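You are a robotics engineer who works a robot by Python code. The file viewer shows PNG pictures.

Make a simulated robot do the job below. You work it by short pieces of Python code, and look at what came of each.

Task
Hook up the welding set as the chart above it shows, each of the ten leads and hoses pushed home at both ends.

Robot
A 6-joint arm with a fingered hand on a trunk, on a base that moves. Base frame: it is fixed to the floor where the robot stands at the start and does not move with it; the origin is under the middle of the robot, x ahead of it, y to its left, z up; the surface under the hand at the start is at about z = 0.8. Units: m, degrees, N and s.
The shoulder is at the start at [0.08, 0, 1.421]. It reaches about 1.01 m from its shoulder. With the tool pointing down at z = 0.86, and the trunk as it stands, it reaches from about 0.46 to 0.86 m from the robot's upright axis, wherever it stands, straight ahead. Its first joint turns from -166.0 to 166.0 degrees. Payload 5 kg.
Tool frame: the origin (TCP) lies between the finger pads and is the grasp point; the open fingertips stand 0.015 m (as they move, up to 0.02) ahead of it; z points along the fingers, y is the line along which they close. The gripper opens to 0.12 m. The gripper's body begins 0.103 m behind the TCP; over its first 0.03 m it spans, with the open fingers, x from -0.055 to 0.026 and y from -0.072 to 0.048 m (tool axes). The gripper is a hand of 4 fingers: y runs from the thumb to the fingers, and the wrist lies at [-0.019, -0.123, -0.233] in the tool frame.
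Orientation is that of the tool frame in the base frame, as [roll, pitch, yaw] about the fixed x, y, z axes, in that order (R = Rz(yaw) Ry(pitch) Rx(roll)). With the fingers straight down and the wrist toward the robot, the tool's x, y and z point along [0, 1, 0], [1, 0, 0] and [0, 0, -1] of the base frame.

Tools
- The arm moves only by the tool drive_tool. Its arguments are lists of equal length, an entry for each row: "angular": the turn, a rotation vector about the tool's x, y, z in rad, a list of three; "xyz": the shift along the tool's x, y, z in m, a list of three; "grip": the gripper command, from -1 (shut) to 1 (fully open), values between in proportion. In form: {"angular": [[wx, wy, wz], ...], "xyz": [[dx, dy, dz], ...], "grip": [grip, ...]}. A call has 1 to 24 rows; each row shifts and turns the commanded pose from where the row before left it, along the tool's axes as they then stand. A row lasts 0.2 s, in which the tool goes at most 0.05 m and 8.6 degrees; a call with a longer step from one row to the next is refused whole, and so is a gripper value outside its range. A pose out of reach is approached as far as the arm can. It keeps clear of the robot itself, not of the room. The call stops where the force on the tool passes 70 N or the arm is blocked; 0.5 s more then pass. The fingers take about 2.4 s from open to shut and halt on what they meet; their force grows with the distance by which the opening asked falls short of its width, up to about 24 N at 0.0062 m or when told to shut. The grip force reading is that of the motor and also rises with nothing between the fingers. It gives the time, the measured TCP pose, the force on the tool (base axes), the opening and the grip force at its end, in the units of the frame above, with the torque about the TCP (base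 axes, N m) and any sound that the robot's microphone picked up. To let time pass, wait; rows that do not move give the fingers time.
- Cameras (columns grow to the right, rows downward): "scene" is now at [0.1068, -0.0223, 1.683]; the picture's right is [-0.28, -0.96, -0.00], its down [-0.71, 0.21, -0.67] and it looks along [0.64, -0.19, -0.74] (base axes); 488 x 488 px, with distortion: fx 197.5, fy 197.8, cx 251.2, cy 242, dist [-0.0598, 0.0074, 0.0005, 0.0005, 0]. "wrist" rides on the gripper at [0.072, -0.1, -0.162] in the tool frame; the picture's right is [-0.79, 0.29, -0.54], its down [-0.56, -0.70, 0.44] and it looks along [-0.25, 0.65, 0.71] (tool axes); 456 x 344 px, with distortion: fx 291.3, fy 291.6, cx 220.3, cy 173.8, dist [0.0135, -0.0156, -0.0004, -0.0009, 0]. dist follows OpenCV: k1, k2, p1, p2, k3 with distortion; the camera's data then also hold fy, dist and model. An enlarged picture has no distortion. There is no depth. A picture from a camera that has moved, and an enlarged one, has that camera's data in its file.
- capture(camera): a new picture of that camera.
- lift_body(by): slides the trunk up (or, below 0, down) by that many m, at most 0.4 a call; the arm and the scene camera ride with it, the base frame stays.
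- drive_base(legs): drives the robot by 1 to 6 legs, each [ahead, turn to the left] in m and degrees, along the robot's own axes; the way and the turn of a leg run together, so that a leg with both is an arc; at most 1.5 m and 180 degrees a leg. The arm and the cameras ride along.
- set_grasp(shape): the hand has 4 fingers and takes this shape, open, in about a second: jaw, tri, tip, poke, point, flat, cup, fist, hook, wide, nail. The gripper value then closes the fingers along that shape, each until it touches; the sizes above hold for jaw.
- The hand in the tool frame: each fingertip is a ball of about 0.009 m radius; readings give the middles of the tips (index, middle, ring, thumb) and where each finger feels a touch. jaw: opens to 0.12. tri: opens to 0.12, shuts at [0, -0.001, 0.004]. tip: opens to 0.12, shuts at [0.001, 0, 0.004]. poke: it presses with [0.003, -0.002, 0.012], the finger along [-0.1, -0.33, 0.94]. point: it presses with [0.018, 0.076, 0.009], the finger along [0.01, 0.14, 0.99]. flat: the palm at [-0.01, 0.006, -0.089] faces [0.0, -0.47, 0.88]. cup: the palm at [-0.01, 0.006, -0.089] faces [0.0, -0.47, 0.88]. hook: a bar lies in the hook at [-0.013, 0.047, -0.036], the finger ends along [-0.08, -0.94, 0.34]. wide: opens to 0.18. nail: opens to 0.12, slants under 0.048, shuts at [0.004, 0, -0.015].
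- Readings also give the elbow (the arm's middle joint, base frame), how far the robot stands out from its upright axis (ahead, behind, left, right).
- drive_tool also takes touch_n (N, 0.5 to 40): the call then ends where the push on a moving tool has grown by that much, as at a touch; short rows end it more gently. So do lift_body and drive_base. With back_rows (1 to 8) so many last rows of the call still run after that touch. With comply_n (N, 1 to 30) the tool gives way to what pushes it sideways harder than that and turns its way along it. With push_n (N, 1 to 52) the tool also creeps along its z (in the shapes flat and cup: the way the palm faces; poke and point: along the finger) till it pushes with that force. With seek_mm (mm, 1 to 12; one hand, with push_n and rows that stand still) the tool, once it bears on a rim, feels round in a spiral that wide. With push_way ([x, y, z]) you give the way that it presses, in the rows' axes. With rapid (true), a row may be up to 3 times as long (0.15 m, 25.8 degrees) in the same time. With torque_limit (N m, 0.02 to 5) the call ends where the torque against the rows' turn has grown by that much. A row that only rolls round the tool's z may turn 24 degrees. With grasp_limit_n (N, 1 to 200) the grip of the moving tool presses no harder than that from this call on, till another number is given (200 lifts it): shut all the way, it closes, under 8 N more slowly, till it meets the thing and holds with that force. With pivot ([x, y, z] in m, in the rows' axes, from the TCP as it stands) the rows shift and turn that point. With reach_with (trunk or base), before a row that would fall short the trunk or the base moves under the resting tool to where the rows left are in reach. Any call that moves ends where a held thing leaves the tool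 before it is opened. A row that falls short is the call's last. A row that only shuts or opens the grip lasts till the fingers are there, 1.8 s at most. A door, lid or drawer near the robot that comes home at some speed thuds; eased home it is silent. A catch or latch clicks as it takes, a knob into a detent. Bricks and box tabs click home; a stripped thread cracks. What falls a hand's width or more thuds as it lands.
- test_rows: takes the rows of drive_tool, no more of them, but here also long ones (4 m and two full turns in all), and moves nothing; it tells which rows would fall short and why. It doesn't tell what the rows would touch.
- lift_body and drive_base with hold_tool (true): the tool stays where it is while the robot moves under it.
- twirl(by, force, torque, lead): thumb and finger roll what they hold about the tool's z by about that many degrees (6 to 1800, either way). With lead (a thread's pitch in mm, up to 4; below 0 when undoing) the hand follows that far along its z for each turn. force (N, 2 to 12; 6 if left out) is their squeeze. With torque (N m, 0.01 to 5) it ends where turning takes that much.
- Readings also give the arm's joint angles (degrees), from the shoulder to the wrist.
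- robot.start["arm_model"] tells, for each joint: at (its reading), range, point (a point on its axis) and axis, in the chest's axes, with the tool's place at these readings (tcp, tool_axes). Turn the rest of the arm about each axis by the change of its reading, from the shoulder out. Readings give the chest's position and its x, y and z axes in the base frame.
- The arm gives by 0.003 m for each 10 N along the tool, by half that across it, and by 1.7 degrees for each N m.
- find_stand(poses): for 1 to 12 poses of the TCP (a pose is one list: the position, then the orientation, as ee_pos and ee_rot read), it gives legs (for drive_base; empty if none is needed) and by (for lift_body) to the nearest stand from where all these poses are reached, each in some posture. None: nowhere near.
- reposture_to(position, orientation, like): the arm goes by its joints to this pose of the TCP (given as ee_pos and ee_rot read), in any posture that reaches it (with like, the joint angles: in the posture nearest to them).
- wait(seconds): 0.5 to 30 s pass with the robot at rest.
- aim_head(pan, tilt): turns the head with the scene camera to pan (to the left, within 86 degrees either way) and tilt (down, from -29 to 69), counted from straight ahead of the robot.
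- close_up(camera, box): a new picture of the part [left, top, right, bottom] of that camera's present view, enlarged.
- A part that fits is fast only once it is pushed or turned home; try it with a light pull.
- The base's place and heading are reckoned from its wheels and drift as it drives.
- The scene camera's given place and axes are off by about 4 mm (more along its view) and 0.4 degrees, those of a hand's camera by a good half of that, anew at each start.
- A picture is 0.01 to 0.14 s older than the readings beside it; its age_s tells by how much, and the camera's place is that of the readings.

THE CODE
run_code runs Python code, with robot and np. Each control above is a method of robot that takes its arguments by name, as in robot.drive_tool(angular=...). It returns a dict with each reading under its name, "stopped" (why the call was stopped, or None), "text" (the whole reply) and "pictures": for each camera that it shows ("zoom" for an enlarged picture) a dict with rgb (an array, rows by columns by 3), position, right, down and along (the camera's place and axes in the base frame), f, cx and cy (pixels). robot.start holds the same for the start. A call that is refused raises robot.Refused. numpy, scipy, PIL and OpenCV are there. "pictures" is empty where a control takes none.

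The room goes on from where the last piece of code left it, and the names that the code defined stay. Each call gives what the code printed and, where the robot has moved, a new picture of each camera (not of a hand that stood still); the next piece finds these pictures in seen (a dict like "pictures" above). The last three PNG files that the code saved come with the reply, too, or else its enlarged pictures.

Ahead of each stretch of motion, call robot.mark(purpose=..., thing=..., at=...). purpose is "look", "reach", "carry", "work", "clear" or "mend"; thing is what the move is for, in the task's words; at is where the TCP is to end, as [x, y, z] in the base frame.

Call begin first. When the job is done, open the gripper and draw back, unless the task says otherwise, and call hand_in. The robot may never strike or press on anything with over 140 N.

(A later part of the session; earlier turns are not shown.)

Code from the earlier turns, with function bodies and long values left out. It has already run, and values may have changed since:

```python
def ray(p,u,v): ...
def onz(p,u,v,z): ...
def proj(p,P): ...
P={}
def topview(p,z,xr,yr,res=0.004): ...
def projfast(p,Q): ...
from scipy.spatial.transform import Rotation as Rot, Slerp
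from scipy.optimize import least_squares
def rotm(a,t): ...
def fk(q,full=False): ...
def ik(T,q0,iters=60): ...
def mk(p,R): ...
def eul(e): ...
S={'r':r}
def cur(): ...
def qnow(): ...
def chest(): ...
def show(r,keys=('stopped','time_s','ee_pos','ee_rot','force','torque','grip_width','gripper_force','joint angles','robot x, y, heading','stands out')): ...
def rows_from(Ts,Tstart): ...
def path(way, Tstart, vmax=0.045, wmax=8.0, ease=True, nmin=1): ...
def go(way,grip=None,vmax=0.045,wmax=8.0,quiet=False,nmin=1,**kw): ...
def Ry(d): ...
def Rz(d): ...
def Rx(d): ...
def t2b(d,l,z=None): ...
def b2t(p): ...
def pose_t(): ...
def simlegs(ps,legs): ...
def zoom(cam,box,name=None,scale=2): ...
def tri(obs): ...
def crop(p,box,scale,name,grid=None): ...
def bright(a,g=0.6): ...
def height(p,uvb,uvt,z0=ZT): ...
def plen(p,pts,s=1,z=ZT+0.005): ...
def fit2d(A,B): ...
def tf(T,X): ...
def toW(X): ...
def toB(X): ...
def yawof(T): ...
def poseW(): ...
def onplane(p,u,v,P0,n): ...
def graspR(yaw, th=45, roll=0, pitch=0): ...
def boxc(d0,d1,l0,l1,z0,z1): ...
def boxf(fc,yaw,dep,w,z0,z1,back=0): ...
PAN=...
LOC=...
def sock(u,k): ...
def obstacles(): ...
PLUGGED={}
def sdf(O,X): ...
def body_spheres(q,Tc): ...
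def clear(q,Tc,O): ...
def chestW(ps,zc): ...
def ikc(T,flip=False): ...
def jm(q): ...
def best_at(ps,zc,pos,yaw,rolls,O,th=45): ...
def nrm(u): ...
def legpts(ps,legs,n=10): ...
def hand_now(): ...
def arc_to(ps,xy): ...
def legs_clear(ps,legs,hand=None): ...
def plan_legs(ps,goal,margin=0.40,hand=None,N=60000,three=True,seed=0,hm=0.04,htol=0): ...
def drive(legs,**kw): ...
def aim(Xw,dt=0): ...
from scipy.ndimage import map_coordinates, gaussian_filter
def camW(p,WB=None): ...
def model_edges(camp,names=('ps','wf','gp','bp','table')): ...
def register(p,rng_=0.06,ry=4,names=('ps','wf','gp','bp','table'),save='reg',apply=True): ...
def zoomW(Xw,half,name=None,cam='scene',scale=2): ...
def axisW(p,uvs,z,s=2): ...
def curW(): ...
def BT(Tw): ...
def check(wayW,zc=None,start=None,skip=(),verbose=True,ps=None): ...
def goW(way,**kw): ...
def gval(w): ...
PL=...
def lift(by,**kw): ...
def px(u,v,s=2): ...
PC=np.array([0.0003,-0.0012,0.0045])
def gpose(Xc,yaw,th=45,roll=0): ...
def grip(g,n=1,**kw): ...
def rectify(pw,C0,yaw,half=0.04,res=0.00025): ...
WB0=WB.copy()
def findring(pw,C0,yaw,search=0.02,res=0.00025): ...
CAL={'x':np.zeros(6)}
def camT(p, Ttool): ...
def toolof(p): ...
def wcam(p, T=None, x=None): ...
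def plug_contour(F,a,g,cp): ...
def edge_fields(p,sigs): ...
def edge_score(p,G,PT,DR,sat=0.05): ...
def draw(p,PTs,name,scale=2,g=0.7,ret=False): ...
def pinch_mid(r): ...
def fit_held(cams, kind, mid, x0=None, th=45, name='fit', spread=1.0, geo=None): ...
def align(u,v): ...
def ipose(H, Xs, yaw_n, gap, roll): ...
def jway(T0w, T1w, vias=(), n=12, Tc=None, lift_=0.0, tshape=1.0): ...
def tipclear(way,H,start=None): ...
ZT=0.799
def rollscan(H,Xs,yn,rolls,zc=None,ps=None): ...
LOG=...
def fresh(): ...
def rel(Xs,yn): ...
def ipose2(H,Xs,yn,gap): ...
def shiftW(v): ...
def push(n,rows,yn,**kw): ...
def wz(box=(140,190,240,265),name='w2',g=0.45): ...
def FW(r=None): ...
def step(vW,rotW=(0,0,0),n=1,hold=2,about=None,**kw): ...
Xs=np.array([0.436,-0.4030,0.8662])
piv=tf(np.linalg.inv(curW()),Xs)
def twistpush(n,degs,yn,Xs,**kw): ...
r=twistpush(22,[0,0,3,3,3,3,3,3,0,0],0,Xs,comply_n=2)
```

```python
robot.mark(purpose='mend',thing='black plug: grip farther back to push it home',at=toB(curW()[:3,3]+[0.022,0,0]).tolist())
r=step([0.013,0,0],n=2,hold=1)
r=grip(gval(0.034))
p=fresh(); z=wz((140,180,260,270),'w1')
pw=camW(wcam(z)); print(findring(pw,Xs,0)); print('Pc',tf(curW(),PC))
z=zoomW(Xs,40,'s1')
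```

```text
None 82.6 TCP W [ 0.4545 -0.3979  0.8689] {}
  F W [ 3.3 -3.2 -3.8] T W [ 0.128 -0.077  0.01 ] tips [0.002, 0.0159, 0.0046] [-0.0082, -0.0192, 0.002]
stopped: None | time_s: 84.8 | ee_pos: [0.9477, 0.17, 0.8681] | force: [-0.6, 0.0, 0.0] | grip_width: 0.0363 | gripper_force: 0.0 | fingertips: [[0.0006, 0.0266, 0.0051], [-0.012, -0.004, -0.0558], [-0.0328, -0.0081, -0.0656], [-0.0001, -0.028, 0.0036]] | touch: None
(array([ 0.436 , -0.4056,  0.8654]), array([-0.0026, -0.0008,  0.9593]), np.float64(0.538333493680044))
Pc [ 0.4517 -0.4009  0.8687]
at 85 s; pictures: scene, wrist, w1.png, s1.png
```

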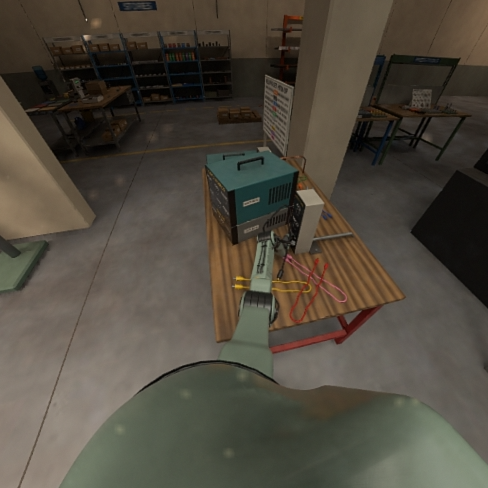

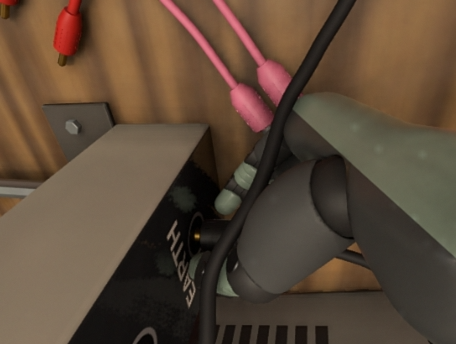

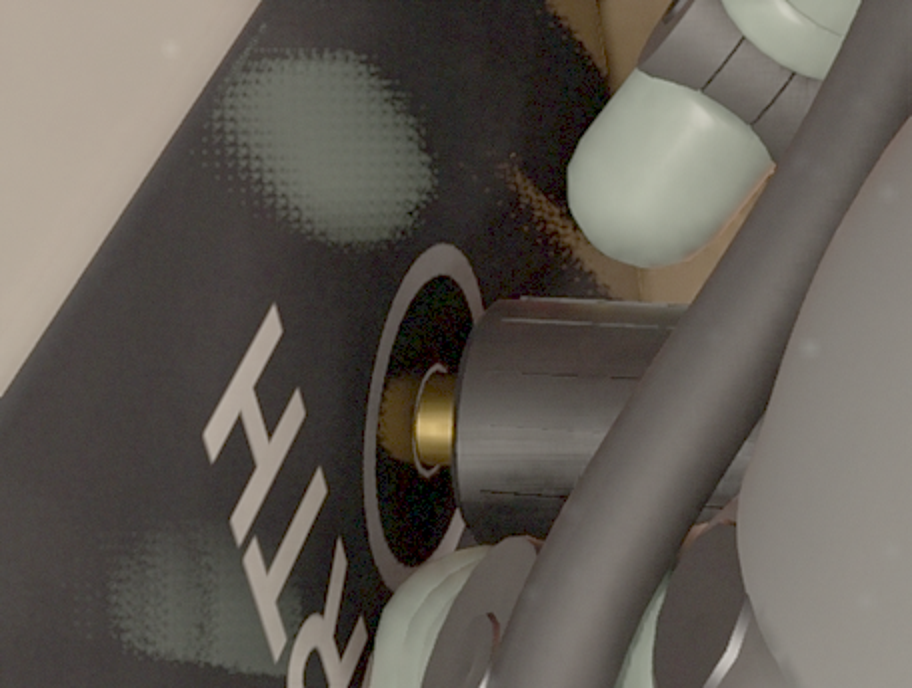

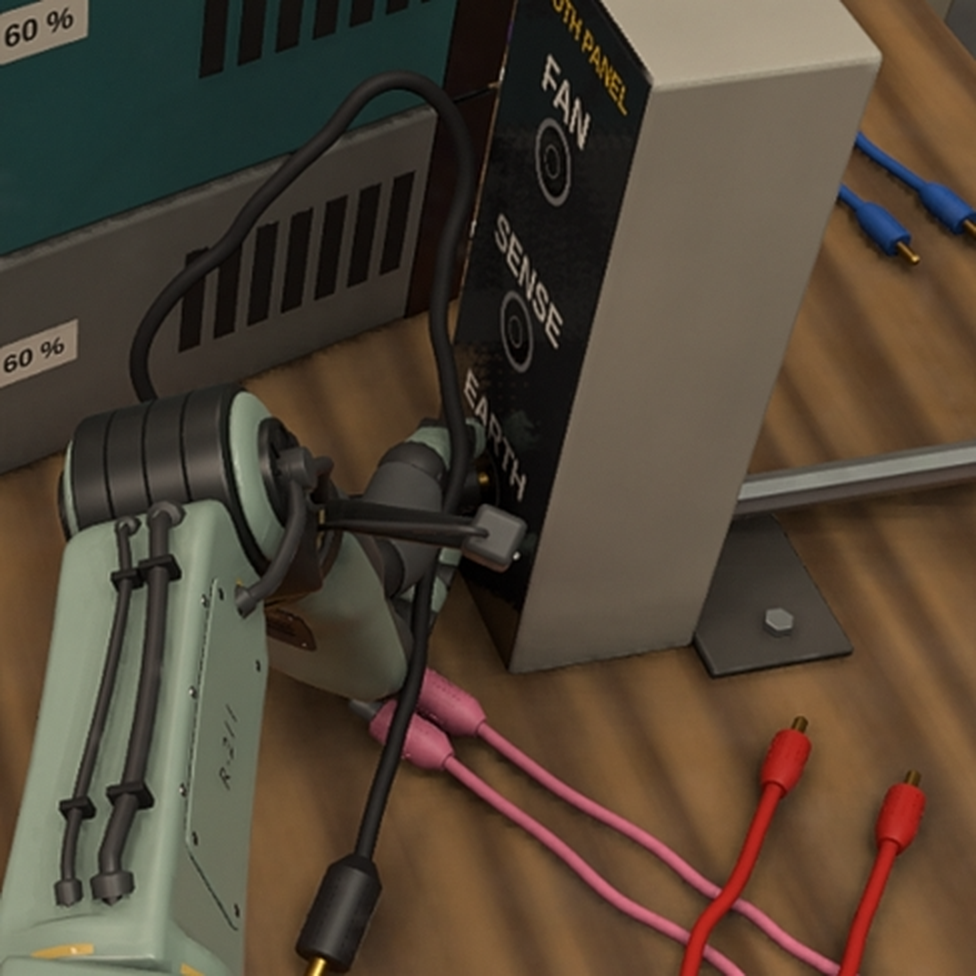

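```python
Xs=np.array([0.436,-0.4040,0.8660])
T=curW(); T[:3,3]+=Xs+[0.036,0,0]-tf(T,PC)
r=goW(T,vmax=0.012)
r=grip(-1,n=2); FW()
def wrench(Xs,yn,r=None):
    r=S['r'] if r is None else r; R=S['WB'][:3,:3]; F=R@np.array(r.get('mean force') or r['force']); Tq=R@np.array(r['torque'])
    M=Tq+np.cross(curW()[:3,3]-Xs,F); Ri=Rz(-yn); return Ri@F,Ri@M
def pinch_rel(Xs,yn): return Rz(-yn)@(tf(curW(),pinch_mid(S['r']))-Xs)*1000
robot.mark(purpose='work',thing='black lead into BOOTH PANEL: EARTH',at=toB(curW()[:3,3]-[0.007,0,0]).tolist())
print(wrench(Xs,0),pinch_rel(Xs,0))
for i in range(4):
    r=step([-0.005,0,0],n=1,hold=3); F,M=wrench(Xs,0); print('     F',F.round(1),'M',M.round(3),'pinch',pinch_rel(Xs,0).round(1))
    if F[0]>16: break
p=fresh(); wz((120,180,240,270))
```

```text
stopped: None | time_s: 85.8 | ee_pos: [0.9675, 0.162, 0.8665] | ee_rot: [-100.5, -4.4, 113.4] | force: [0.8, -1.1, 0.4] | torque: [0.03, -0.02, 0.04] | grip_width: 0.0354 | gripper_force: 0.1 | joint angles: [36.7, 38.6, 0.0, 49.2, -25.9, -52.3, -146.3] | robot x, y, heading: [1.581, 0.767, -93.8] | stands out: [0.673, 0.296, 0.338, 0.593]
  err mm [-0.5184  2.8706  0.845 ] deg 0.46
stopped: None | time_s: 87.6 | ee_pos: [0.967, 0.1618, 0.8669] | force: [0.5, -2.2, -0.4] | grip_width: 0.0173 | gripper_force: 21.9 | fingertips: [[0.0014, 0.0156, 0.0048], [-0.0118, -0.0038, -0.0654], [-0.0328, -0.0073, -0.074], [-0.0003, -0.0219, 0.0033]] | touch: [[0.0008, 0.0103, 0.0045], None, None, [0.0017, -0.0147, 0.0032]]
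  F W [ 0.3 -0.3  0.3] T W [ 0.009  0.004 -0.02 ] tips [0.0014, 0.0156, 0.0048] [-0.0003, -0.0219, 0.0033]
(array([ 0.2761, -0.3089,  0.26  ]), array([ 0.0109, -0.0057, -0.033 ])) [33.7581  3.0258  2.4459]
   None 88.5 TCP W [ 0.4721 -0.3998  0.8658] {}
  F W [6.7 2.6 0.1] T W [-0.037  0.039 -0.05 ] tips [0.0014, 0.0156, 0.0048] [-0.0019, -0.0214, 0.0032]
     F [6.7 2.6 0.1] M [-0.037  0.035  0.014] pinch [33.3  0.9  0.6]
   None 89.4 TCP W [ 0.4724 -0.4004  0.8676] {}
  F W [14.7  2.6 -0.1] T W [ 0.021 -0.024 -0.01 ] tips [0.0022, 0.0156, 0.0054] [-0.0033, -0.0202, 0.0033]
     F [14.7  2.6 -0.1] M [0.016 0.002 0.033] pinch [33.6 -0.6  2.6]
   None 90.4 TCP W [ 0.4701 -0.4002  0.8664] {}
  F W [22.   2.8  0.2] T W [ 0.032 -0.106 -0.01 ] tips [0.0022, 0.0156, 0.0054] [-0.0041, -0.0203, 0.0036]
     F [22.   2.8  0.2] M [ 0.031 -0.102  0.003] pinch [32.6  0.5  0.8]
at 91 s; pictures: scene, wrist, w2.png
```

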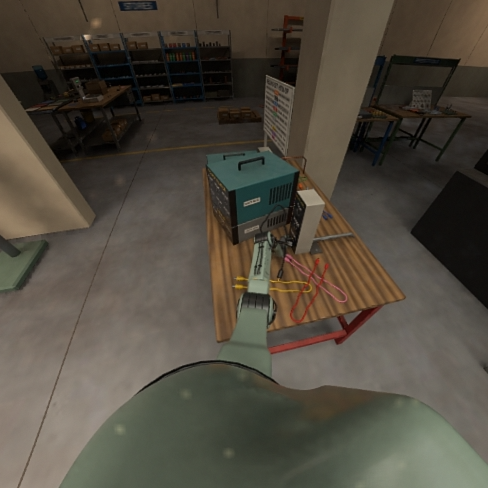

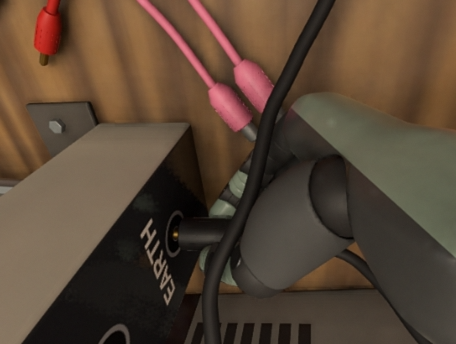

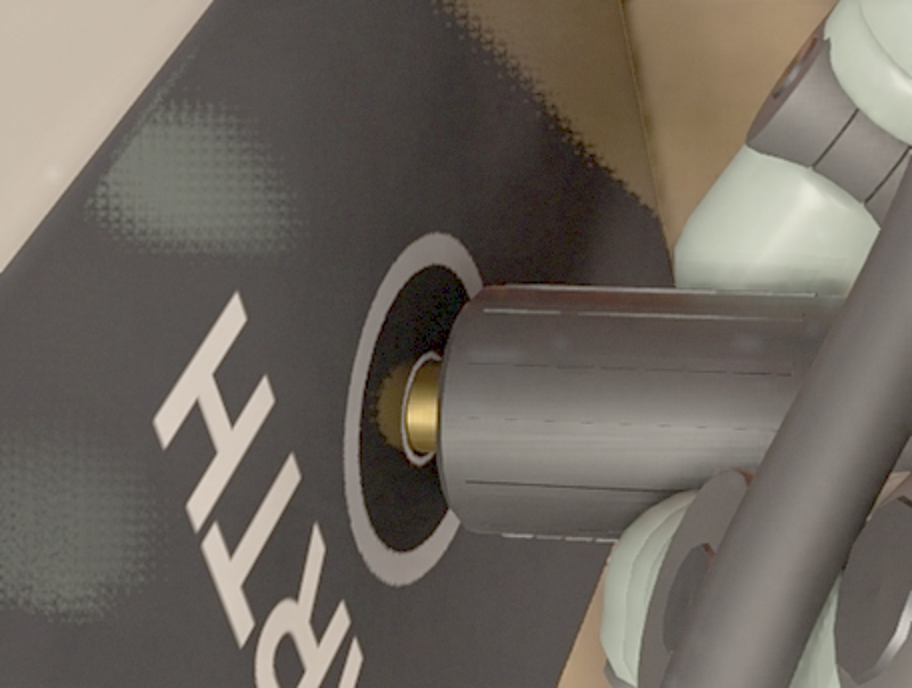

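```python
r=twistpush(25,[-4,-4,-4,4,4,4,0,0],0,Xs,comply_n=3); F,M=wrench(Xs,0); print('     F',F.round(1),'M',M.round(3),'pinch',pinch_rel(Xs,0).round(1))
print(r['text'])
p=fresh(); wz((120,180,240,270))
```

```text
None 92.4 TCP W [ 0.4645 -0.3989  0.8681] {'heard': 'snap'}
  F W [21.4  1.8  0.1] T W [ 0.055 -0.161 -0.01 ] tips [0.0022, 0.0156, 0.0054] [-0.0051, -0.0205, 0.003]
     F [21.4  1.8  0.1] M [ 0.051 -0.119 -0.068] pinch [27.   1.1  2.4]
time_s: 92.4
ee_pos: [0.9586, 0.1651, 0.8681]
ee_rot: [-100.7, -4.4, 113.3]
force: [20.0, -6.3, -0.3]
mean force: [20.49, -6.36, 0.08]
torque: [-0.01, -0.17, -0.01]
grip_width: 0.0163
gripper_force: 24.5
shape: tip
fingertips: [[0.0022, 0.0156, 0.0054], [-0.0109, -0.0031, -0.0701], [-0.033, -0.0065, -0.0785], [-0.0051, -0.0205, 0.003]]
touch: [[0.0003, 0.0102, 0.0055], -, -, [-0.0038, -0.0126, 0.0021]]
joint angles: [37.7, 39.6, 0.0, 47.4, -25.2, -51.5, -147.2]
elbow: [1.382, 0.4686, 1.0864]
joints allow a turn about the tool's z of: [80.0, -30.0]
trunk travel left (down, up): [-0.653, 0.187]
robot x, y, heading: [1.581, 0.767, -93.8]
stands out: [0.67, 0.296, 0.338, 0.598]
chest position: [1.5835, 0.7661, 1.3748]
chest axes: [[-0.068, -0.9977, -0.0005], [0.9977, -0.068, -0.0026], [0.0025, -0.0007, 1.0]]
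head pan, tilt: [-29.9, 46.8]
heard: snap
at 92 s; pictures: scene, wrist, w2.png
```

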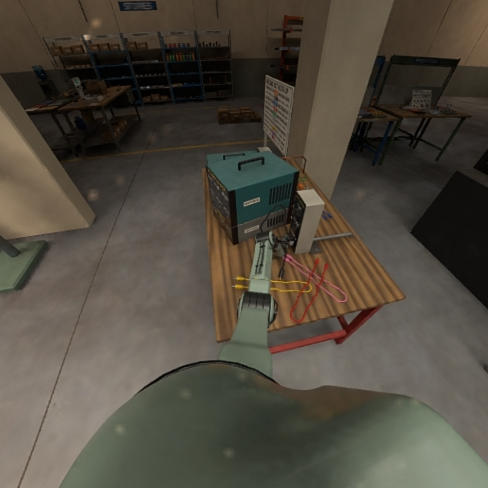

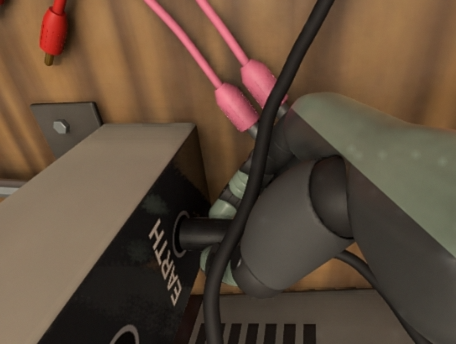

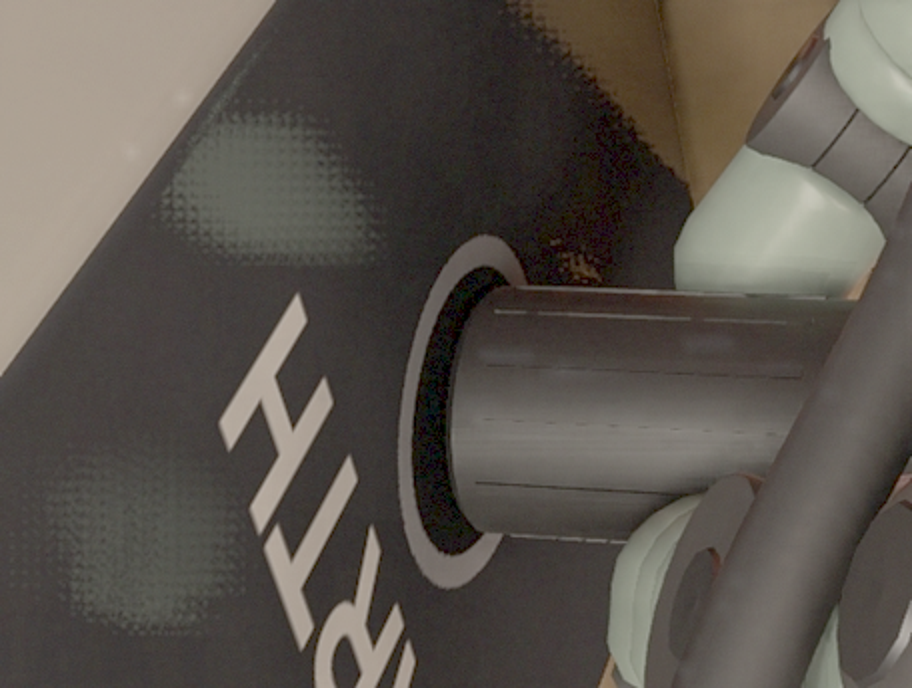

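```python
def gapfit(z,kind,Xs,yn,name=None):
    # ring centre on the plane, then the plug body's front rim along the socket's axis
    pw=camW(wcam(z)); X,x,sc=findring(pw,Xs,yn,search=0.006); n=Rz(yn)[:,0]; G=edge_fields(z,[1.2])[0]; g=dict(PL[kind]); best=[]
    for gap in np.arange(-0.002,0.012,0.0002):
        PT,DR,_=plug_contour(X+n*gap,-n,g,pw['position']); best.append((edge_score(pw,G,PT[48:64],DR[48:64],0.03).mean(),gap))
    s,gap=max(best); print('gap mm %.1f'%(gap*1000),'score %.2f'%s,'ring',X,'%.2f'%sc); return gap
gapfit(P['w2'],'power',Xs,0)
r=twistpush(25,[-4,-4,4,4,0],0,Xs,comply_n=3); print('pinch',pinch_rel(Xs,0).round(1))
p=fresh(); z=wz((120,180,240,270),'w1'); gapfit(z,'power',Xs,0)
r=step([0.021,0,0],n=3,hold=3); print('pinch',pinch_rel(Xs,0).round(1))
p=fresh(); z=wz((120,180,240,270),'w2'); gapfit(z,'power',Xs,0)
```

```text
gap mm -1.2 score 0.88 ring [ 0.436  -0.4042  0.8662] 0.63
   None 93.5 TCP W [ 0.4615 -0.3991  0.8681] {}
  F W [23.3  2.1  0.2] T W [ 0.129 -0.185  0.03 ] tips [0.0018, 0.0147, 0.0046] [-0.0063, -0.02, 0.0017]
pinch [24.3  0.5  3.1]
gap mm -1.2 score 0.94 ring [ 0.436  -0.4043  0.8673] 0.63
   None 95.1 TCP W [ 0.4663 -0.4     0.8686] {}
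  F W [-7.7 -0.5  0.2] T W [ 0.052  0.032 -0.03 ] tips [0.0018, 0.0147, 0.0046] [-0.0021, -0.0213, 0.0035]
pinch [27.5  1.3  4.1]
gap mm 1.6 score 0.97 ring [ 0.436  -0.4049  0.8678] 0.64
at 95 s; pictures: scene, wrist, w1.png, w2.png
```

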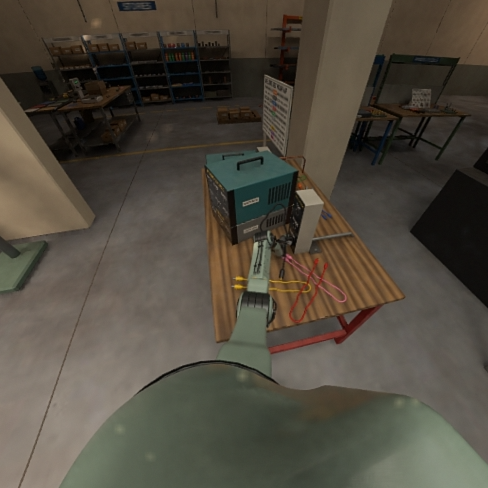

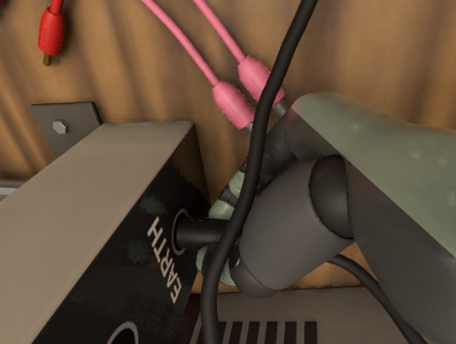

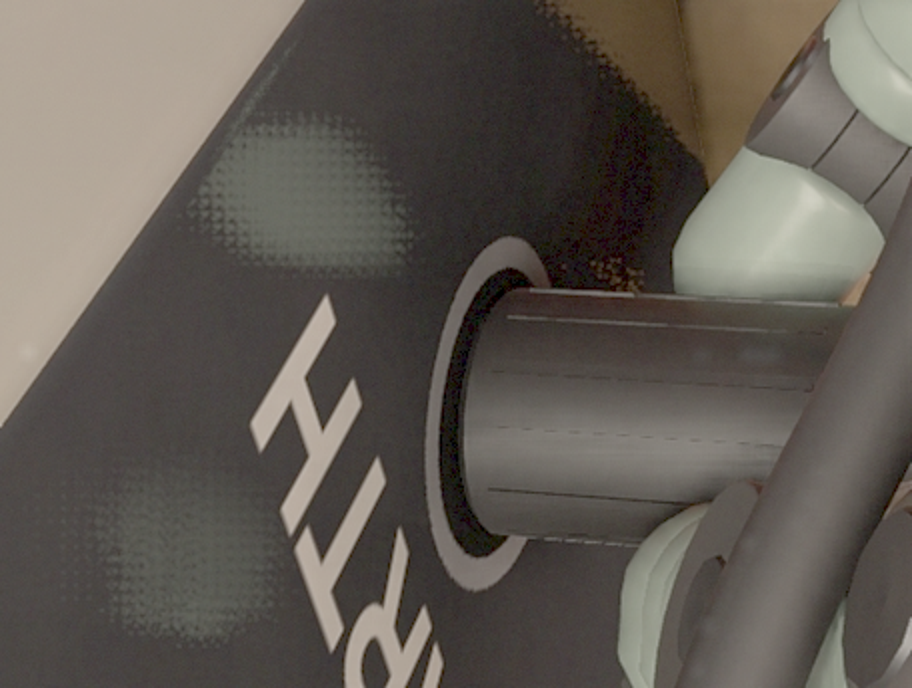

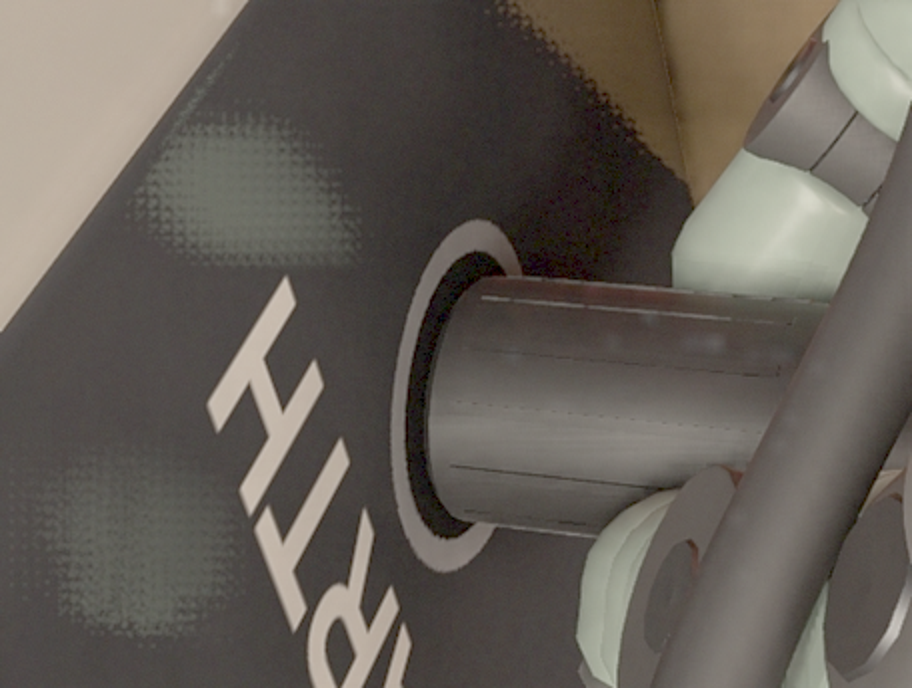

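```python
PAN['bp']['o']=np.array([0.436,-0.4042,ZT]); LOC['bp']={'FAN':(0,.2489),'SENSE':(0,.158),'EARTH':(0,.0671)}
PLUGGED['bp EARTH']=(sock('bp','EARTH'),0.0)
robot.mark(purpose='clear',thing='black lead, first plug',at=toB([0.62,-0.33,0.95]).tolist())
r=robot.drive_tool(angular=[[0,0,0]]*3,xyz=[(curW()[:3,:3].T@[-0.004,0,0]).tolist(),[0,0,0],[0,0,0]],grip=[-1,gval(0.04),gval(0.04)]); S['r']=r; S['grip']=gval(0.04); show(r)
T=curW(); T1=shiftW([0.045,0.03,0.008]); T2=shiftW([0.16,0.07,0.07])
check([T1,T2])
r=goW([T1,T2],vmax=0.03)
z=zoomW([0.55,-0.35,0.85],65,'s1')
```

```text
stopped: None | time_s: 96.8 | ee_pos: [0.9586, 0.1649, 0.8679] | ee_rot: [-100.8, -4.3, 113.0] | force: [0.4, -0.6, 0.1] | torque: [0.01, 0.01, -0.02] | grip_width: 0.0412 | gripper_force: 0.0 | joint angles: [37.4, 39.6, 0.0, 47.7, -25.6, -52.0, -146.5] | robot x, y, heading: [1.581, 0.767, -93.8] | stands out: [0.67, 0.296, 0.338, 0.604]
joint margin 25 [  35.   32.   62.  -25.  -59. -147.] clear 0.013 ('table', 'idxPIP') max step 6 end q [  23.   23.   88.  -29.  -79. -145.]
stopped: None | time_s: 99.1 | ee_pos: [1.1339, 0.1686, 0.938] | ee_rot: [-100.8, -4.2, 113.1] | force: [0.4, 0.9, -0.3] | torque: [0.01, 0.0, 0.02] | grip_width: 0.042 | gripper_force: 0.1 | joint angles: [23.3, 22.6, 0.0, 88.7, -28.7, -79.6, -144.8] | robot x, y, heading: [1.581, 0.7671, -93.8] | stands out: [0.653, 0.296, 0.338, 0.428]
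  err mm [ 0.7243 -1.1286  0.1   ] deg 0.14
at 99 s; pictures: scene, wrist, s1.png
```

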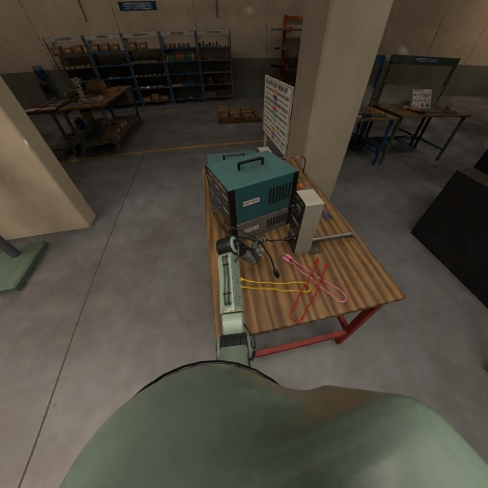

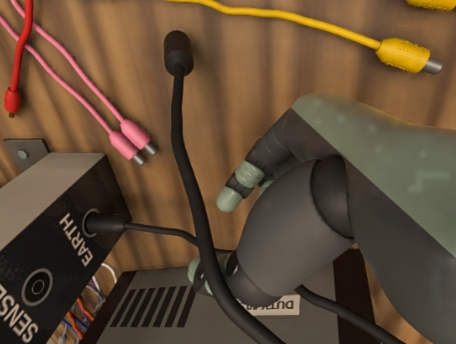

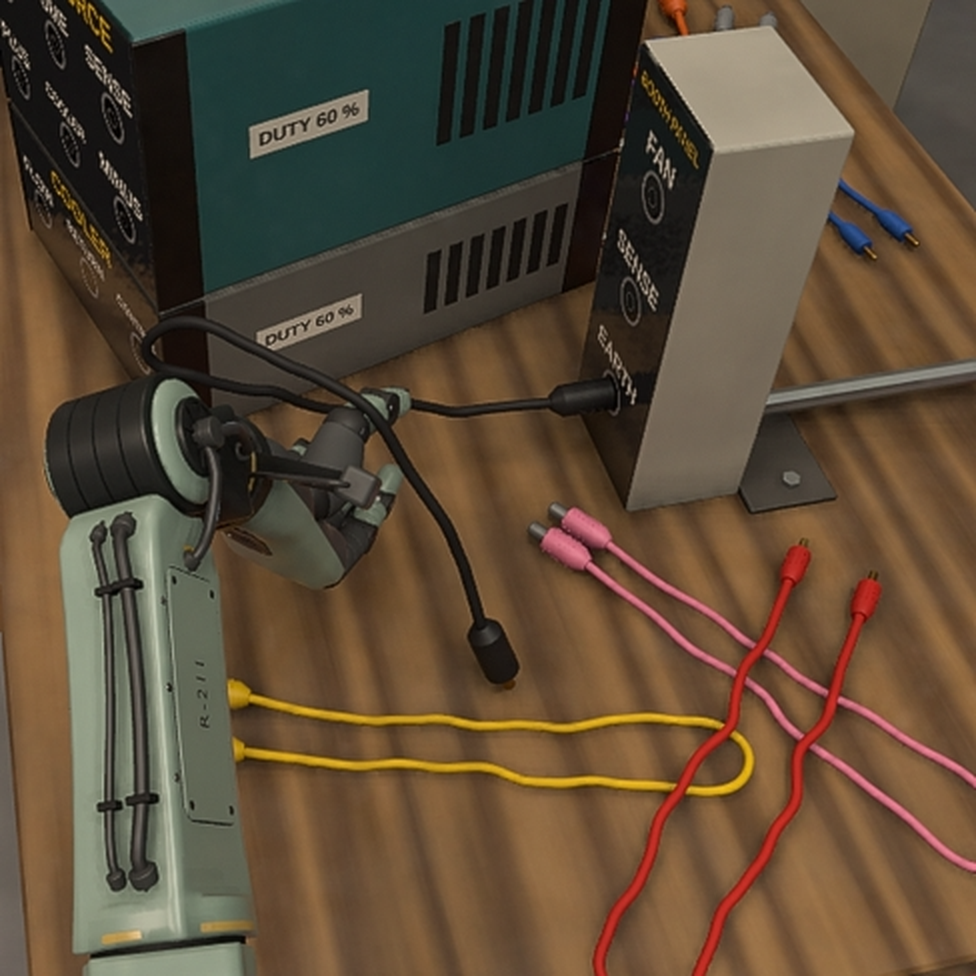

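```python
T=curW(); zt=T[:3,2]; ax=np.cross(zt,[0,0,-1]); ax/=np.linalg.norm(ax)
T1=mk(T[:3,3]+[0.03,0.02,-0.035],Rot.from_rotvec(ax*np.radians(35)).as_matrix()@T[:3,:3])
T2=mk(T[:3,3]+[0.09,0.08,-0.06],Rot.from_rotvec(ax*np.radians(48)).as_matrix()@T[:3,:3])
print(T[:3,3],zt,T2[:3,2]); ck=check([T1,T2])
if ck and ck[0]>3:
    robot.mark(purpose='clear',thing='black cord off the thumb',at=toB(T2[:3,3]).tolist())
    r=goW([T1,T2],grip=gval(0.03),vmax=0.025,wmax=7)
    z=zoomW([0.6,-0.3,0.85],70,'s1')
```

```text
[ 0.6257 -0.3298  0.938 ] [-0.7026 -0.6867 -0.1869] [-0.3708 -0.3624 -0.8551]
joint margin -2 [  27.   32.   79.    1. -117. -146.] clear 0.063 ('table', 'idx') max step 4 end q [  27.   32.   79.    1. -117. -146.]
at 99 s; pictures: none, as the robot has not moved
```

```python
T1=mk([0.69,-0.28,0.885],graspR(-145,45,25)); T2=mk([0.73,-0.18,0.885],graspR(-115,45,0))
print(T1[:3,2],T2[:3,2]); ck=check([T1,T2])
if ck and ck[0]>3:
    robot.mark(purpose='clear',thing='black cord off the thumb',at=toB(T2[:3,3]).tolist())
    r=goW([T1,T2],grip=gval(0.034),vmax=0.025,wmax=7)
    z=zoomW([0.6,-0.3,0.85],70,'s1')
```

```text
[-0.4078 -0.6504 -0.6409] [-0.2988 -0.6409 -0.7071]
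joint margin -8 [  19.   23.   86.  -34.  -94. -180.] clear 0.071 ('table', 'ring') max step 356 end q [  7.   3. 105. -55. -94. 131.]
at 99 s; pictures: none, as the robot has not moved
```

```python
T2=mk([0.74,-0.17,0.89],graspR(-50,45,0))
way=jway(curW(),T2,[[0.69,-0.27,0.88]],n=8)
for T in way: print(T[:3,3],T[:3,2].round(2),(-T[:3,1]).round(2))
ck=check(way)
if ck and ck[0]>3 and ck[1]>0.03:
    robot.mark(purpose='clear',thing='black cord off the thumb',at=toB(T2[:3,3]).tolist())
    r=goW(way,grip=gval(0.034),vmax=0.025,wmax=7.5)
    z=zoomW([0.6,-0.3,0.85],70,'s1')
```

```text
[ 0.6415 -0.3143  0.9246] [-0.82 -0.52 -0.24] [-0.35  0.11  0.93]
[ 0.6569 -0.2974  0.9132] [-0.86 -0.34 -0.39] [-0.51  0.43  0.75]
[ 0.6719 -0.2793  0.9041] [-0.79 -0.19 -0.59] [-0.52  0.71  0.47]
[ 0.6864 -0.26    0.897 ] [-0.61 -0.1  -0.79] [-0.38  0.91  0.18]
[ 0.7005 -0.2394  0.8921] [-0.34 -0.1  -0.93] [-0.11  0.99 -0.07]
[ 0.7141 -0.2175  0.8892] [-0.04 -0.19 -0.98] [ 0.22  0.96 -0.19]
[ 0.7273 -0.1944  0.8886] [ 0.25 -0.35 -0.9 ] [ 0.54  0.83 -0.17]
[ 0.74 -0.17  0.89] [ 0.45 -0.54 -0.71] [ 0.77  0.64 -0.  ]
joint margin 15 [ 42. -11. 120.  17. -56.  39.] clear 0.072 ('table', 'idxPIP') max step 5 end q [ 42. -11. 120.  17. -56.  39.]
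stopped: None | time_s: 106.3 | ee_pos: [1.3028, 0.2751, 0.8914] | ee_rot: [179.7, -44.9, -71.8] | force: [0.5, -0.6, 0.5] | torque: [0.04, 0.0, 0.02] | grip_width: 0.037 | gripper_force: 0.2 | joint angles: [41.8, -11.1, 0.0, 120.1, 16.8, -55.6, 39.5] | robot x, y, heading: [1.581, 0.767, -93.8] | stands out: [0.538, 0.296, 0.338, 0.338]
  err mm [2.9182 1.266  1.4   ] deg 0.24
at 106 s; pictures: scene, wrist, s1.png
```

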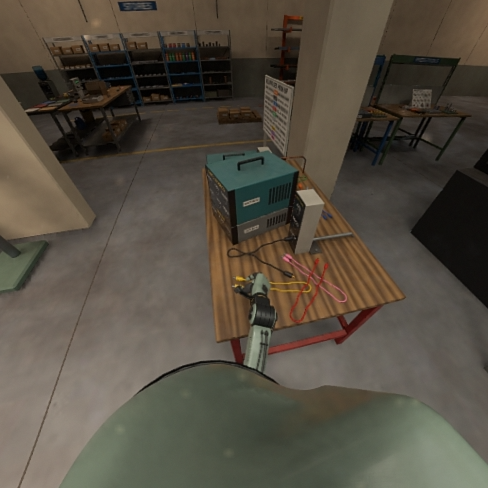

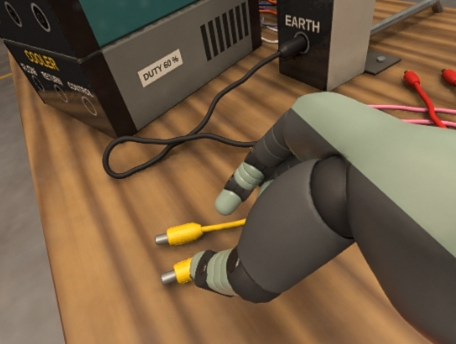

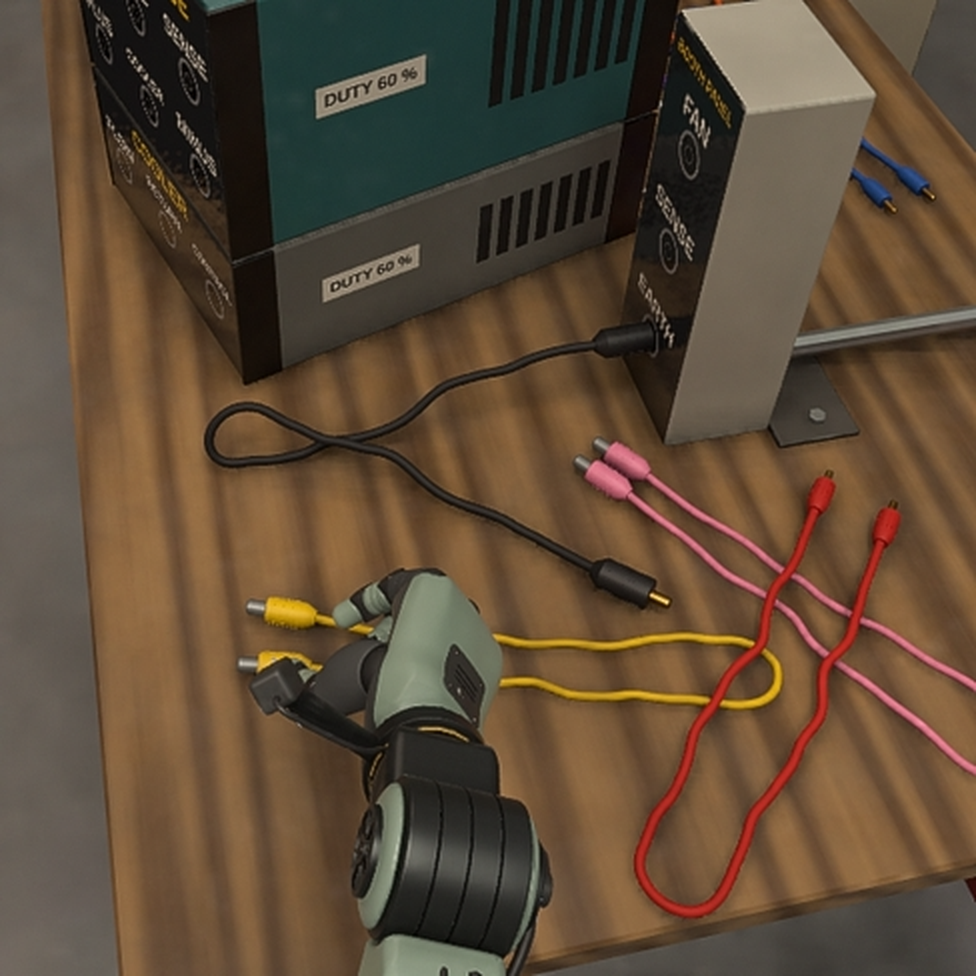

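```python
RI,RO=0.0139,0.0169
def ringfit(pw,C0,yaw,search=0.015,res=0.0002,dbg=None):
    X,x,sc=findring(pw,C0,yaw,search); 
    for it in range(2):
        im=gaussian_filter(rectify(pw,X,yaw,0.024,res).astype(float).mean(2),1.0); n=im.shape[0]//2
        an=np.radians(np.arange(0,360,4)); rr=np.arange(0.0108,0.0205,0.00005)
        pr=map_coordinates(im,[n-np.outer(np.sin(an),rr)/res,n+np.outer(np.cos(an),rr)/res],order=1); g=gaussian_filter(np.gradient(pr,axis=1),(0,3))
        i0=np.argmax(np.where((rr>0.0122)&(rr<0.0156),g,-9),1); i1=np.argmin(np.where((rr>0.0152)&(rr<0.019),g,9),1); k=np.arange(len(an))
        st=np.minimum(g[k,i0],-g[k,i1]); wd=rr[i1]-rr[i0]; ok=(st>0.3*np.percentile(st,80))&(np.abs(wd-0.003)<0.0009); rm=(rr[i0]+rr[i1])/2
        if ok.sum()<15: return None
        f=lambda x:(x[0]*np.cos(an)+x[1]*np.sin(an)+x[2]+x[3]*np.cos(2*an)+x[4]*np.sin(2*an)-rm)[ok]*1000
        s=least_squares(lambda x:np.r_[f(x),x[3:]*300],[0,0,0.0154,0,0],loss='cauchy',f_scale=0.1,x_scale=0.001).x
        X=X+Rz(yaw)[:,1]*s[0]+[0,0,s[1]]
    # radius across the line of sight (not foreshortened)
    v=Rz(-yaw)@(pw['position']-X); ph=np.arctan2(v[2],v[1])+np.pi/2; rad=s[2]+s[3]*np.cos(2*ph)+s[4]*np.sin(2*ph)
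    return dict(X=X,rad=rad,n=int(ok.sum()),ell=s[3:],res=float(np.median(np.abs(f(s)))),cam=pw['position'])
for nm,pp,wb in LOG:
    if nm in ('s1','bk'): continue
    o=ringfit(camW(wcam(pp),wb),sock('bp','EARTH'),0); print(nm,o)
for nm in ('w1','w2'): print(nm,ringfit(camW(wcam(P[nm])),sock('bp','EARTH'),0))
for k in ('FEEDER','PLUS','FLOW','FUME','RETURN'): print(k,ringfit(camW(P['ps'],WB0),sock('ps',k),16.5))
for k in ('FAN','SENSE'): print(k,ringfit(camW(P['bp'],WB0),sock('bp',k),0))
for k in ('GAS','OUT'): print(k,ringfit(camW(P['wf'],WB0),sock('wf',k),0))
pw=camW(wcam(seen['wrist']))
for k in ('COOLER','MINUS','FLOW','RETURN','CONTROL'): print(k,ringfit(pw,sock('ps',k),16.5))
```

```text
w0 {'X': array([ 0.436 , -0.4121,  0.8622]), 'rad': np.float64(0.015639744319189502), 'n': 67, 'ell': array([ 0.0001, -0.    ]), 'res': 0.07121361322354886, 'cam': array([ 0.5752, -0.1893,  1.0223])}
pre {'X': array([ 0.436 , -0.4035,  0.8661]), 'rad': np.float64(0.015117694081972138), 'n': 87, 'ell': array([-0.,  0.]), 'res': 0.050934039648273255, 'cam': array([ 0.538 , -0.2872,  1.0235])}
prez {'X': array([ 0.436 , -0.4035,  0.8661]), 'rad': np.float64(0.015150245976234442), 'n': 90, 'ell': array([-0.,  0.]), 'res': 0.021639487712938124, 'cam': array([ 0.5379, -0.2872,  1.0235])}
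touch {'X': array([ 0.436 , -0.4033,  0.8678]), 'rad': np.float64(0.015003687215502314), 'n': 81, 'ell': array([-0.    ,  0.0001]), 'res': 0.053406138639442574, 'cam': array([ 0.523 , -0.2866,  1.0199])}
w1 {'X': array([ 0.436 , -0.4043,  0.8672]), 'rad': np.float64(0.015102445722323991), 'n': 61, 'ell': array([0.    , 0.0001]), 'res': 0.023641789509193725, 'cam': array([ 0.5147, -0.2571,  1.0043])}
w2 {'X': array([ 0.436 , -0.4049,  0.8676]), 'rad': np.float64(0.015144813008976537), 'n': 60, 'ell': array([0.    , 0.0001]), 'res': 0.020800606478479054, 'cam': array([ 0.5197, -0.2586,  1.0049])}
FEEDER {'X': array([ 0.8276, -0.7284,  1.071 ]), 'rad': np.float64(0.015733012034359697), 'n': 90, 'ell': array([0., 0.]), 'res': 0.03175666448030148, 'cam': array([ 1.4965, -0.6089,  1.7003])}
PLUS {'X': array([ 0.8275, -0.7283,  0.9853]), 'rad': np.float64(0.01574907212551701), 'n': 90, 'ell': array([0., 0.]), 'res': 0.04710161141623266, 'cam': array([ 1.4965, -0.6089,  1.7003])}
FLOW {'X': array([ 0.8275, -0.7281,  0.8543]), 'rad': np.float64(0.0156788319931993), 'n': 90, 'ell': array([-0.,  0.]), 'res': 0.04748080450694969, 'cam': array([ 1.4965, -0.6089,  1.7003])}
FUME {'X': array([ 0.7989, -0.6317,  1.0714]), 'rad': np.float64(0.015741453948456868), 'n': 90, 'ell': array([-0.,  0.]), 'res': 0.04158248626967044, 'cam': array([ 1.4965, -0.6089,  1.7003])}
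RETURN {'X': array([ 0.7988, -0.6314,  0.8549]), 'rad': np.float64(0.01571586131978749), 'n': 90, 'ell': array([0., 0.]), 'res': 0.04743648788275469, 'cam': array([ 1.4965, -0.6089,  1.7003])}
FAN {'X': array([ 0.436 , -0.41  ,  1.0472]), 'rad': np.float64(0.015780504097010206), 'n': 90, 'ell': array([-0., -0.]), 'res': 0.038181147092322676, 'cam': array([ 1.4965, -0.6089,  1.7003])}
SENSE {'X': array([ 0.436 , -0.4099,  0.9566]), 'rad': np.float64(0.01576962156546375), 'n': 90, 'ell': array([ 0., -0.]), 'res': 0.05319711743714817, 'cam': array([ 1.4965, -0.6089,  1.7003])}
GAS {'X': array([ 0.8361, -1.1806,  0.9453]), 'rad': np.float64(0.01566452249758885), 'n': 90, 'ell': array([-0., -0.]), 'res': 0.062152545958583244, 'cam': array([ 1.4965, -0.6089,  1.7003])}
OUT {'X': array([ 0.8355, -1.01  ,  0.8532]), 'rad': np.float64(0.015748651015624168), 'n': 90, 'ell': array([ 0., -0.]), 'res': 0.059633147253015245, 'cam': array([ 1.4965, -0.6089,  1.7003])}
COOLER {'X': array([ 0.7928, -0.6111,  0.9842]), 'rad': np.float64(0.014850106499059), 'n': 35, 'ell': array([ 0.0005, -0.0002]), 'res': 0.1620027973141449, 'cam': array([ 0.7795, -0.0556,  1.0548])}
MINUS {'X': array([ 0.7649, -0.5167,  0.9844]), 'rad': np.float64(0.014913595548158765), 'n': 36, 'ell': array([0.0002, 0.0003]), 'res': 0.10486656007531026, 'cam': array([ 0.7795, -0.0556,  1.0548])}
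FLOW None
RETURN {'X': array([ 0.7933, -0.6127,  0.8578]), 'rad': np.float64(0.014787594668302456), 'n': 16, 'ell': array([0.0002, 0.0012]), 'res': 0.058647218711046015, 'cam': array([ 0.7795, -0.0556,  1.0548])}
CONTROL {'X': array([ 0.7653, -0.5183,  0.8585]), 'rad': np.float64(0.014849281245405119), 'n': 29, 'ell': array([0.0006, 0.0004]), 'res': 0.054806790071249, 'cam': array([ 0.7795, -0.0556,  1.0548])}
at 106 s; pictures: none, as the robot has not moved
```

```python
RTRUE=0.01567
def ring3d(pw,C0,yaw,search=0.015,R=None):
    o=ringfit(pw,C0,yaw,search)
    if o is None: return None
    o['P']=o['cam']+(o['X']-o['cam'])*(RTRUE if R is None else R)/o['rad']; return o
def incam(pw,X): return np.array([pw['right'],pw['down'],pw['along']])@(X-pw['position'])
zl=zoom('wrist',[250,0,370,90]); 
CO=[]
for nm,pp,wb in [l for l in LOG if l[0] in ('w0','prez','touch')]+[('w1',P['w1'],S['WB']),('w2',P['w2'],S['WB']),('last',zl,S['WB'])]:
    pw=camW(wcam(pp),wb); o=ring3d(pw,sock('bp','EARTH'),0)
    if o is None: print(nm,'none'); continue
    print(nm,o['P'],o['n'],o['res']); CO.append((nm,wb@toolof(pp),incam(pw,o['P']),'EARTH'))
# index fingertip seen in the present picture
zi=zoom('wrist',[195,175,271,232],'w1'); print(S['r']['fingertips'][0]); print(projfast(wcam(zi,np.eye(4)),S['r']['fingertips'][0])*2+.5)
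```

```text
w0 [ 0.4357 -0.4126  0.8619] 67 0.07121361322354886
prez [ 0.4325 -0.4074  0.8607] 90 0.021639487712938124
touch [ 0.4321 -0.4085  0.861 ] 81 0.053406138639442574
w1 [ 0.433  -0.4098  0.862 ] 61 0.023641789509193725
w2 [ 0.4331 -0.41    0.8628] 60 0.020800606478479054
last [ 0.4328 -0.4099  0.8617] 57 0.022409348064042142
[0.0012, 0.0273, 0.0042]
[[368.1366 335.2639]]
at 106 s; pictures: w1.png
```

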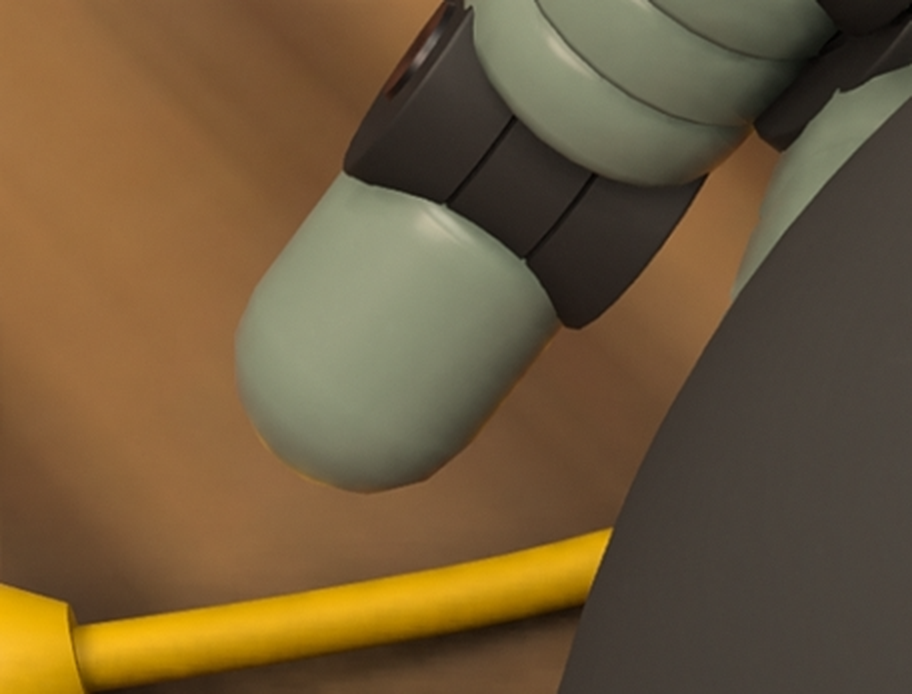

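```python
def calres(v):
    x=v[:6]; X=v[6:9]; out=[]
    for nm,T,c,_ in CO:
        pw=wcam(P['w0'],T,x); cc=incam(pw,X); out+=list((cc-c)/[0.001,0.001,0.0012 if nm!='w0' else 0.003])
    out+=list((X[1:]-[-0.4032,0.868])/0.0008)
    out+=list((projfast(wcam(zi,np.eye(4),x),[0.0008,0.0275,0.0045])[0]*2+.5-[364,364])/12)
    out+=list(x[:3]/[0.003,0.003,0.008])+list(x[3:]/np.radians(0.25))
    return out
s=least_squares(calres,np.r_[0,0,-0.007,0,0,0,0.436,-0.404,0.867],x_scale=0.001); print(s.x[:3],np.degrees(s.x[3:6]),s.x[6:],np.round(s.fun,1))
CAL['x']=s.x[:6]
g=dict(PL['power'])
for r_ in (0.0118,0.0122,0.0126):
    g['r']=r_; g['pr']=r_*0.0042/0.0118; g['pin']=r_*0.0155/0.0118
    fit_held([wcam(LOG[2][1],np.eye(4))],'power',np.array([-0.0002,-0.001,0.0038]),geo=g,name=None,x0=[0,0,15,-4,0],spread=0.5)
```

```text
[-0.001   0.0011 -0.0088] [0.0271 0.0139 0.2242] [ 0.4346 -0.4038  0.8684] [-0.2  1.8 -0.7  0.2  1.3 -0.   0.3  0.2 -0.3 -0.5 -0.2 -0.  -0.5 -0.7
  0.4 -0.1 -0.  -0.3 -0.7  0.5  0.6 -1.8 -0.3  0.4 -1.1  0.1  0.1  0.9]
held [ 0.1 -0.5 16.  -5.8  2.7] score 0.61 tip [ 0.0226 -0.0041  0.0252]
held [ 0.1 -0.9 16.  -3.8  0.6] score 0.59 tip [ 0.022  -0.0031  0.0267]
held [ 0.3 -1.8 16.2 -3.2  0.4] score 0.54 tip [ 0.0218 -0.0025  0.028 ]
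at 106 s; pictures: none, as the robot has not moved
```

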